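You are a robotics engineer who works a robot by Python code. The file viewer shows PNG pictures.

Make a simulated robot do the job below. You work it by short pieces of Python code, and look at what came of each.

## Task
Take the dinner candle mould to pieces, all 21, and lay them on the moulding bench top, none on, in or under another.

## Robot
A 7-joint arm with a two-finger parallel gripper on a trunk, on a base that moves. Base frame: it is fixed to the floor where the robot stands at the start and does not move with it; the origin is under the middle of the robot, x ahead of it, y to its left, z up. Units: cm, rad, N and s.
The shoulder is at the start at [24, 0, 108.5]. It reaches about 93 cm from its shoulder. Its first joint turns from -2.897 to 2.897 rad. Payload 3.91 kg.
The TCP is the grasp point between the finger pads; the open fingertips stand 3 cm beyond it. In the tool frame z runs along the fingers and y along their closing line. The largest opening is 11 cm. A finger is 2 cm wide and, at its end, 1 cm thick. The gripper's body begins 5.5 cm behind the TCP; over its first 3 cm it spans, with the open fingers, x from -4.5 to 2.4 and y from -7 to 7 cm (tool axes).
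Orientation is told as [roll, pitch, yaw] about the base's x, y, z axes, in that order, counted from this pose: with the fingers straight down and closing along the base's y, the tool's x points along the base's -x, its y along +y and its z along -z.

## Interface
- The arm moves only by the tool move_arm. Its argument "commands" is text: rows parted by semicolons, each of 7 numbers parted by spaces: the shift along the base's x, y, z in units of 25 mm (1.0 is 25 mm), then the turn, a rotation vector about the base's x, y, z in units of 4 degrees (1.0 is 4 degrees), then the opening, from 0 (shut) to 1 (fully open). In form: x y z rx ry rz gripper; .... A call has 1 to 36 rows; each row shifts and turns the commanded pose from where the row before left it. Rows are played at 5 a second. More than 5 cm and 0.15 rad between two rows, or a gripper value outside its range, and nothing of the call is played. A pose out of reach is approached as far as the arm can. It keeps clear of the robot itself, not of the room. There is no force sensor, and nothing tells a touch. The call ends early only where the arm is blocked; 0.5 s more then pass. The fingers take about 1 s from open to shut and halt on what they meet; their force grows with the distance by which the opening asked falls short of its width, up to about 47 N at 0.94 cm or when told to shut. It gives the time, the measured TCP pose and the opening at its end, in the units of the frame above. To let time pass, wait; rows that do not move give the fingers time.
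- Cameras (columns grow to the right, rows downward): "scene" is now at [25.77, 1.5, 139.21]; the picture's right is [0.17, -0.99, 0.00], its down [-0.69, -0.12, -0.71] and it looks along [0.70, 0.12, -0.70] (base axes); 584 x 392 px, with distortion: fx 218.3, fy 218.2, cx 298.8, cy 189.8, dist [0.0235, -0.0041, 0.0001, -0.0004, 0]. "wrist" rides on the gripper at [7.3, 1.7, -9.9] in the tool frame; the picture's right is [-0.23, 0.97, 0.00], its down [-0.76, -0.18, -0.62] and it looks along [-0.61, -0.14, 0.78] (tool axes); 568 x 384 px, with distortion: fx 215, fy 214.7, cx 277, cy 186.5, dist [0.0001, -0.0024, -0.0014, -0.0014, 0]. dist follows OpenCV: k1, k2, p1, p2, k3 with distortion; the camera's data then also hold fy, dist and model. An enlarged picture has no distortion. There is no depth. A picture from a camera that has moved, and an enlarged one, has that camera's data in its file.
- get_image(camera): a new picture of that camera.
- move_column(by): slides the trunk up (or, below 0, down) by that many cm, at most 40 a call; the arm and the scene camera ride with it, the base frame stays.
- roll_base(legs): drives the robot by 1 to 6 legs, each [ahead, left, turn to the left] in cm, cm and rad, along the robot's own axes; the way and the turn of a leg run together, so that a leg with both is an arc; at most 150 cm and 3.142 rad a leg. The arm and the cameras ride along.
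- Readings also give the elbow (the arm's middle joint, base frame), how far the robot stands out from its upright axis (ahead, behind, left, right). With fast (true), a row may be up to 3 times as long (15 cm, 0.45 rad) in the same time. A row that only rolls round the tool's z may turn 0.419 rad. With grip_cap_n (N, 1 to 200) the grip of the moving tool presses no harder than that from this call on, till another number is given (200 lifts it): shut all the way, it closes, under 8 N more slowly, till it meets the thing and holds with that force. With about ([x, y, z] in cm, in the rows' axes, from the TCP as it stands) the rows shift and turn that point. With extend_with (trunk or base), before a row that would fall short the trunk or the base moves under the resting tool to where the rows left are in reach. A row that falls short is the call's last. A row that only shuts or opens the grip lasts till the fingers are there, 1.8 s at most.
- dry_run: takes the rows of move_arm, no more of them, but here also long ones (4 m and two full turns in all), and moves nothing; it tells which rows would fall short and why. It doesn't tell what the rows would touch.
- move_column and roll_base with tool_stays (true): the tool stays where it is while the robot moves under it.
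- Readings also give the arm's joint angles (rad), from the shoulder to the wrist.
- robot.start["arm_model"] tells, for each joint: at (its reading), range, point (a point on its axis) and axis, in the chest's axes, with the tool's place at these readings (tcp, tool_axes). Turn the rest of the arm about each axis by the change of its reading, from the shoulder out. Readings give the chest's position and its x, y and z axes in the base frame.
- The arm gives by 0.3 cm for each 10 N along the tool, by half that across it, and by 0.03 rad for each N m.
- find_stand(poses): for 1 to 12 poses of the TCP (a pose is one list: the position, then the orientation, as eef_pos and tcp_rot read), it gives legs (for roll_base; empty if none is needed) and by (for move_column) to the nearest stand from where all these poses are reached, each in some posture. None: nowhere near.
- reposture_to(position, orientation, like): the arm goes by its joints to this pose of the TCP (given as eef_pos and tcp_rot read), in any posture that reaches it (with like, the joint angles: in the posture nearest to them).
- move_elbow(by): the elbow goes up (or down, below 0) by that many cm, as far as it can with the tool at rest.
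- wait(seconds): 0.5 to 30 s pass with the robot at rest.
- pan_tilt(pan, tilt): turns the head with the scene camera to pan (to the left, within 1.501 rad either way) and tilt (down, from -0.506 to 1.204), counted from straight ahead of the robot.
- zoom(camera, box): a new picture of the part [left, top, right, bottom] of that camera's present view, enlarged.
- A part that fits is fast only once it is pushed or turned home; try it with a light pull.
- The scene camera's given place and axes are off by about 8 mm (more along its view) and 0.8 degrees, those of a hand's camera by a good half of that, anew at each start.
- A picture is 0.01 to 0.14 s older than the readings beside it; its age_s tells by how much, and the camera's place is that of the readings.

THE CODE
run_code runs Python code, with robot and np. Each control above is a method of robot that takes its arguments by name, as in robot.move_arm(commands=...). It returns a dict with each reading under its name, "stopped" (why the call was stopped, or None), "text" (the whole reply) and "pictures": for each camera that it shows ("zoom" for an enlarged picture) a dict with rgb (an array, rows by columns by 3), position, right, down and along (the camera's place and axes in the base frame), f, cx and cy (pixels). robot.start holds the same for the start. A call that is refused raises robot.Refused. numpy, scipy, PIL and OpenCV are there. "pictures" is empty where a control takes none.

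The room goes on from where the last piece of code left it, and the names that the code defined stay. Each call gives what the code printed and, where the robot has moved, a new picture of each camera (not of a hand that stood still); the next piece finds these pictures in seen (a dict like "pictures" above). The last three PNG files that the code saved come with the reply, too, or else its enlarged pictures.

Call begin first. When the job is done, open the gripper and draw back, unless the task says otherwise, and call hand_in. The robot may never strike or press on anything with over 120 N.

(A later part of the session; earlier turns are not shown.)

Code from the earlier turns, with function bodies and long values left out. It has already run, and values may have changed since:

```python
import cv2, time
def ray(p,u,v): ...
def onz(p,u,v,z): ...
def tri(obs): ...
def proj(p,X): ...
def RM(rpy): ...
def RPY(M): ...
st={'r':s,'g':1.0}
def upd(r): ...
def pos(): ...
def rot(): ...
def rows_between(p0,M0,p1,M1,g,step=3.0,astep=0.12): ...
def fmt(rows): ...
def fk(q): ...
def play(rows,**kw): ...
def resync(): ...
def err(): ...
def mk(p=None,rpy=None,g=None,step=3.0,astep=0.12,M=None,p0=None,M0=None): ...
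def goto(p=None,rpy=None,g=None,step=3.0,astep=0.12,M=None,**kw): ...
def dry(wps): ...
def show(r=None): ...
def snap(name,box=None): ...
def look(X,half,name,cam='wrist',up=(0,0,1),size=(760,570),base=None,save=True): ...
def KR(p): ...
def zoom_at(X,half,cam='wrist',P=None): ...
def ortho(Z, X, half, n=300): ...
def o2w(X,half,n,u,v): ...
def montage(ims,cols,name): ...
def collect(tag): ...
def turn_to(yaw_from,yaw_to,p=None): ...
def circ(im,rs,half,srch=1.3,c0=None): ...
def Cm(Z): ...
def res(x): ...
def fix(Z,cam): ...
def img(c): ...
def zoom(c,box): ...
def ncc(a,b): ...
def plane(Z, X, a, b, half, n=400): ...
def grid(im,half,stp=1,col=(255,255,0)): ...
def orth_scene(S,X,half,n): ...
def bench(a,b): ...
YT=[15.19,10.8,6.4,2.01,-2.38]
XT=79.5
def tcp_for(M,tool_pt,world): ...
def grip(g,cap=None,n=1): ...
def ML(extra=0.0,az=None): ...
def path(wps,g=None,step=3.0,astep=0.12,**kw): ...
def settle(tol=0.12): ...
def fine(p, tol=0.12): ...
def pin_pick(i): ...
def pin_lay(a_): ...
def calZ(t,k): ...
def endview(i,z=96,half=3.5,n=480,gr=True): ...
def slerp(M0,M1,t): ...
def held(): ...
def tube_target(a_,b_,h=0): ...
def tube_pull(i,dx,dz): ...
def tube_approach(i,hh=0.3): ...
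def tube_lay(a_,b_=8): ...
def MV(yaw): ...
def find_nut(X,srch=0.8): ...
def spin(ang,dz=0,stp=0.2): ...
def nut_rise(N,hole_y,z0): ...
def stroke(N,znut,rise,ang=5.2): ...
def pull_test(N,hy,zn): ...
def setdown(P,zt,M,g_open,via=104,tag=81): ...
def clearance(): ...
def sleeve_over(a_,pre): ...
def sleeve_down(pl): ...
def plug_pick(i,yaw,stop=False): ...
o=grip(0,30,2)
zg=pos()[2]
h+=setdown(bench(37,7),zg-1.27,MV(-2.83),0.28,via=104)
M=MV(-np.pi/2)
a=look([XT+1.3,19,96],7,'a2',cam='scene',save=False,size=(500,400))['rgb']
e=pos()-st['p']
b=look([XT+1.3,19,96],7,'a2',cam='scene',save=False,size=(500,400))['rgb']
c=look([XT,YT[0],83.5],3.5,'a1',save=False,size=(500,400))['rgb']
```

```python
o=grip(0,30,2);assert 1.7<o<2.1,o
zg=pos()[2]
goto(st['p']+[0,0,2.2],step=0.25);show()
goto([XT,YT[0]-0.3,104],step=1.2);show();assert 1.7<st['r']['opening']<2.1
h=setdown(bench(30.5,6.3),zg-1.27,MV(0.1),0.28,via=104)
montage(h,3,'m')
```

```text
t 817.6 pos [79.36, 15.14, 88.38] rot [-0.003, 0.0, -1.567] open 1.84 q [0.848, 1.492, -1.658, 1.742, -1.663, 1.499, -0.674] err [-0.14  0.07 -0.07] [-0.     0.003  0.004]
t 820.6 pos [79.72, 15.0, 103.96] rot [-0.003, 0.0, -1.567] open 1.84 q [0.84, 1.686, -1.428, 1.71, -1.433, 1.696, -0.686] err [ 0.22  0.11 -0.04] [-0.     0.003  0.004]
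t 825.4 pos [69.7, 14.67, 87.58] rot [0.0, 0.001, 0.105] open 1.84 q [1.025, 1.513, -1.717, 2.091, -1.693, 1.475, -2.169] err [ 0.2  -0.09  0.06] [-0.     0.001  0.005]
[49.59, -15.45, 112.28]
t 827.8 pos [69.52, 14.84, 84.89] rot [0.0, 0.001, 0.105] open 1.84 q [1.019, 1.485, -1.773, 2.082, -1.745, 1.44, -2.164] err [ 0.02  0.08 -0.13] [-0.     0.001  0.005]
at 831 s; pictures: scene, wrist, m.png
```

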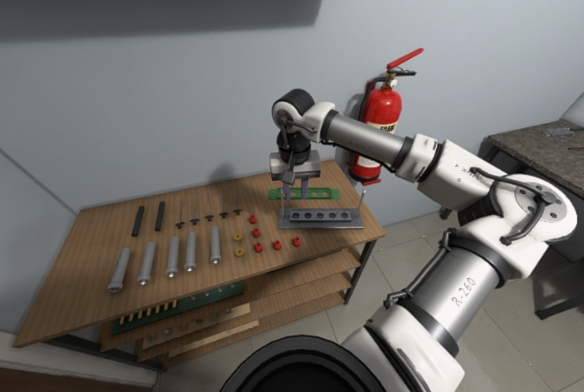

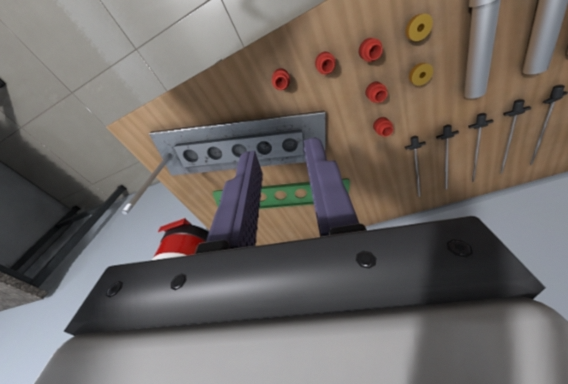

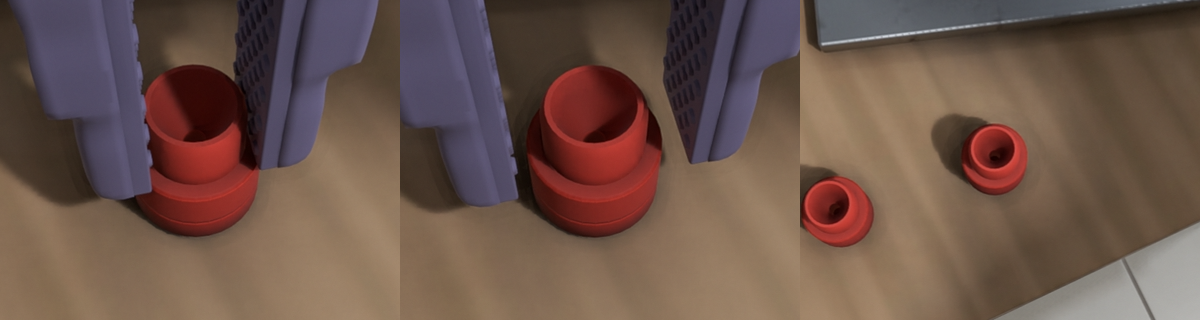

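```python
goto([70,8,106],M=MV(0),g=1.0);show()
look([XT,14,82],9,'a1');look([XT,0,82],9,'a2')
look([XT+1.3,6.4,84],18,'a3',cam='scene')
```

```text
t 832.5 pos [69.94, 8.18, 105.84] rot [-0.001, 0.004, 0.005] open 11.0 q [1.164, 1.712, -1.339, 2.03, -1.337, 1.714, -2.248] err [-0.06  0.18 -0.16] [-0.001  0.004  0.005]
at 833 s; pictures: scene, wrist, a1.png, a2.png, a3.png
```

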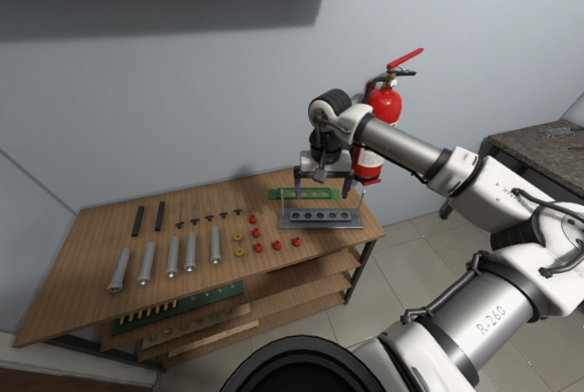

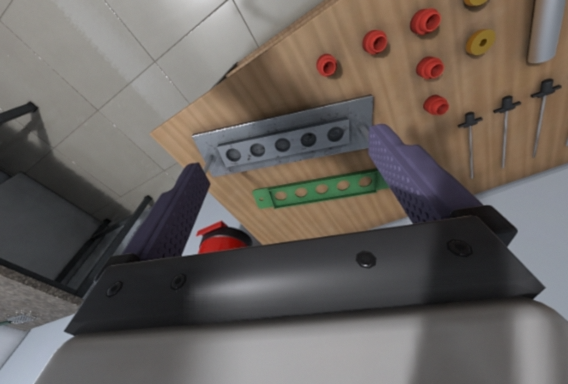

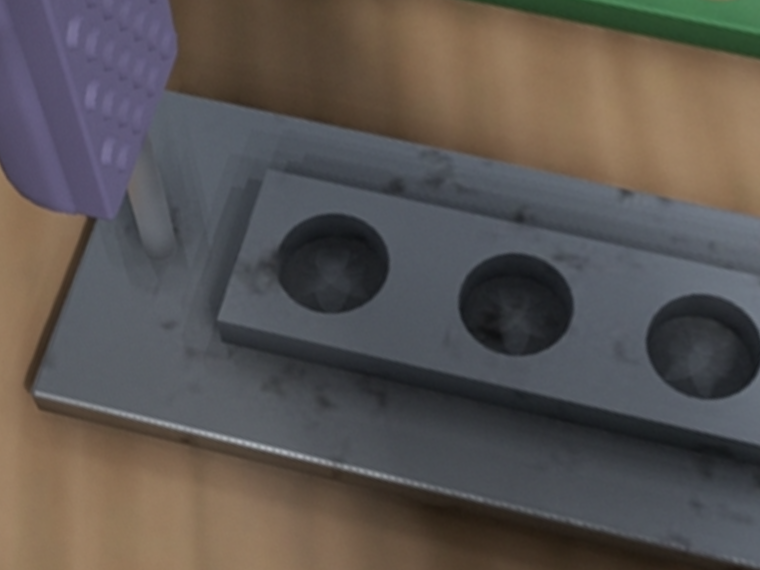

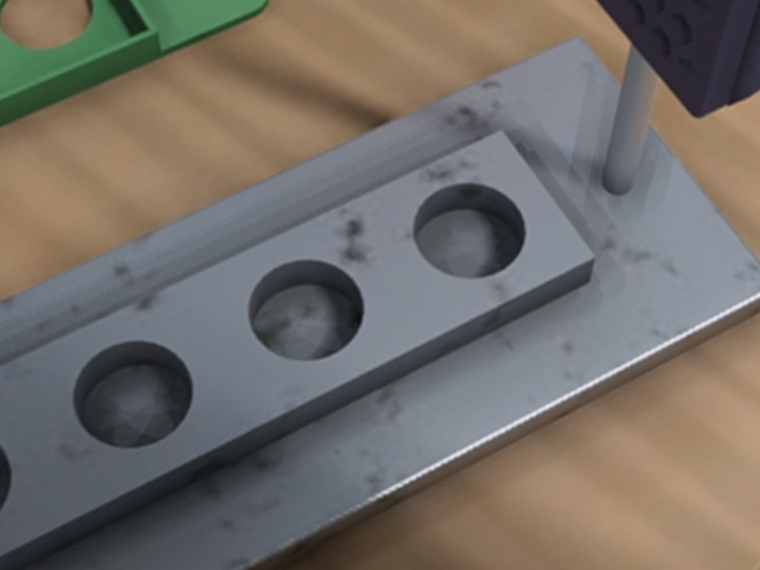

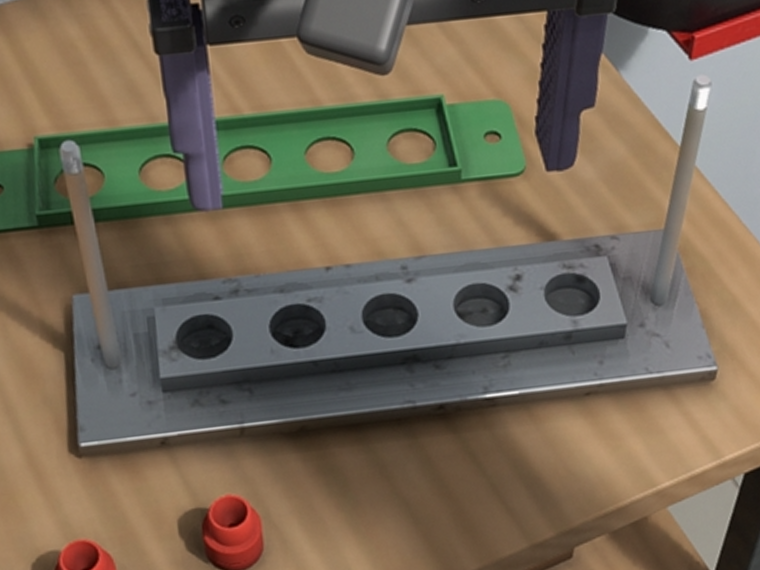

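```python
wps=[([66,2,122],MV(0)),([58,-8,124],MV(0))]
print(dry(wps));path(wps,g=1.0);show()
upd(robot.pan_tilt(pan=0.42,tilt=0.85))
a=look([74,38,80],46,'f1',cam='scene',size=(1100,700),save=False)
upd(robot.wait(seconds=20))
b=look([74,38,80],46,'f2',cam='scene',size=(1100,700))
d=np.abs(cv2.GaussianBlur(a['Z']['rgb'].astype(float),(0,0),1)-cv2.GaussianBlur(b['Z']['rgb'].astype(float),(0,0),1)).max(2) if a['Z']['rgb'].shape==b['Z']['rgb'].shape else None
print(None if d is None else (d.max(),(d>25).sum()))
look([68,54,80],24,'f3',cam='scene',size=(900,620))
```

```text
every row is in reach
t 835.2 pos [57.92, -8.2, 124.09] rot [-0.001, 0.003, 0.005] open 11.0 q [1.684, 1.923, -0.983, 1.904, -1.004, 1.96, -2.707] err [-0.08 -0.2   0.09] [-0.001  0.003  0.005]
(np.float64(14.240045754381953), np.int64(0))
at 856 s; pictures: scene, wrist, f2.png, f3.png
```

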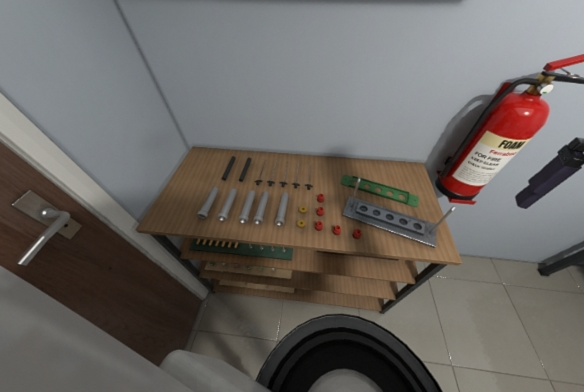

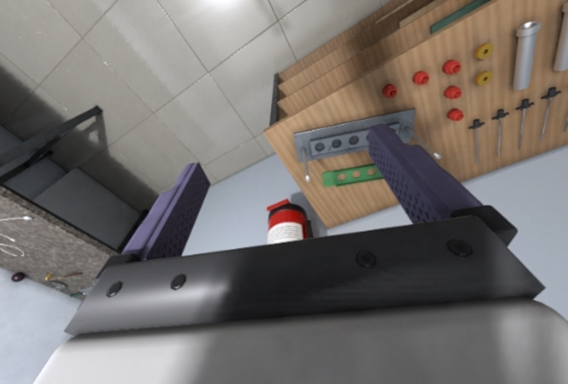

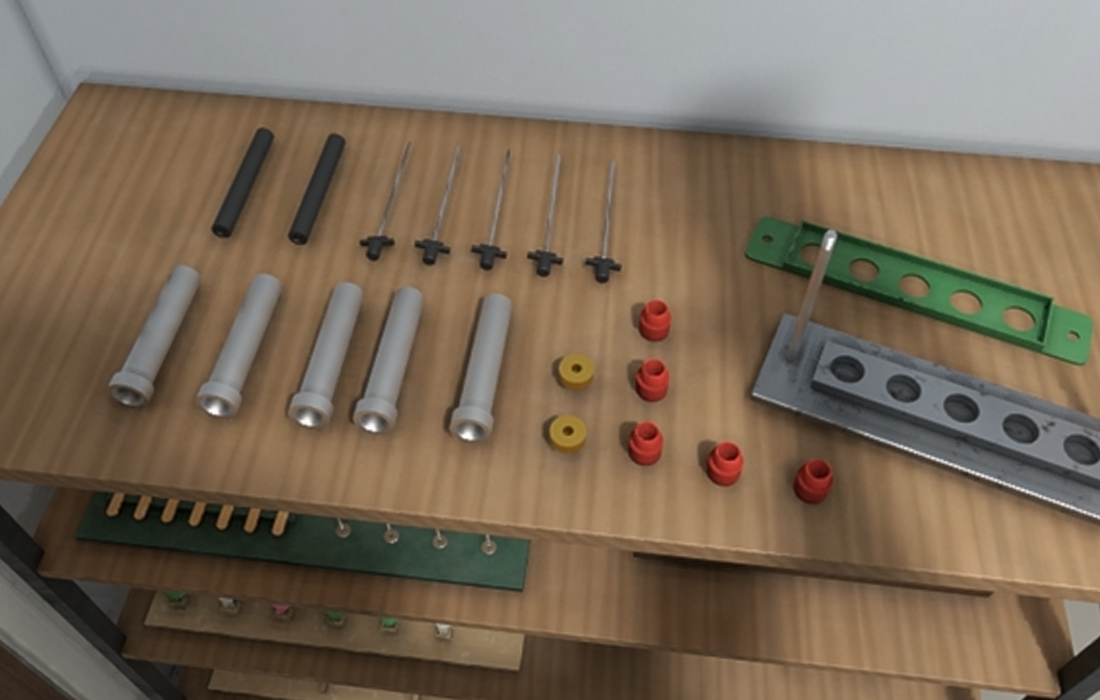

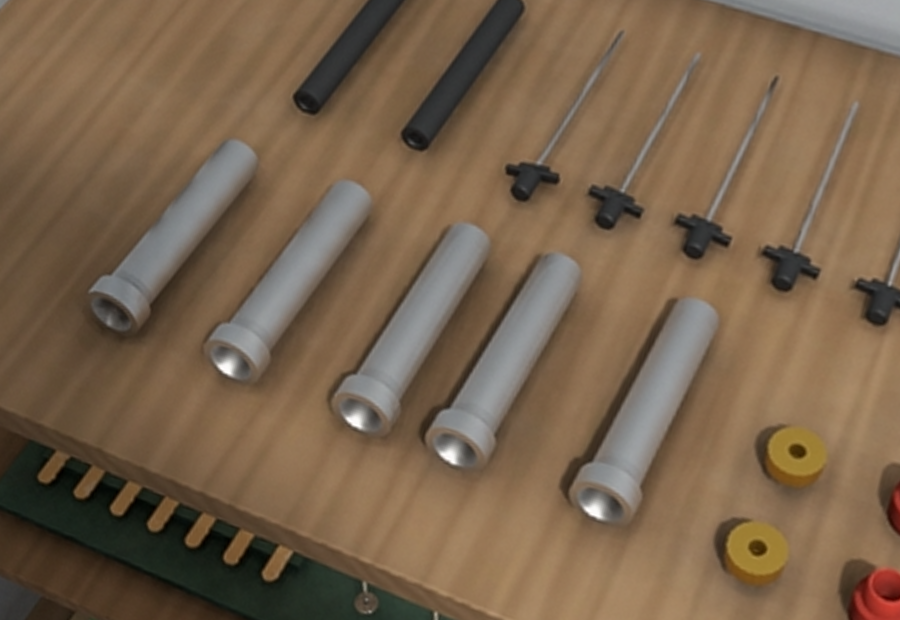

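Request:
hand_in()

```text
Handed in.
```

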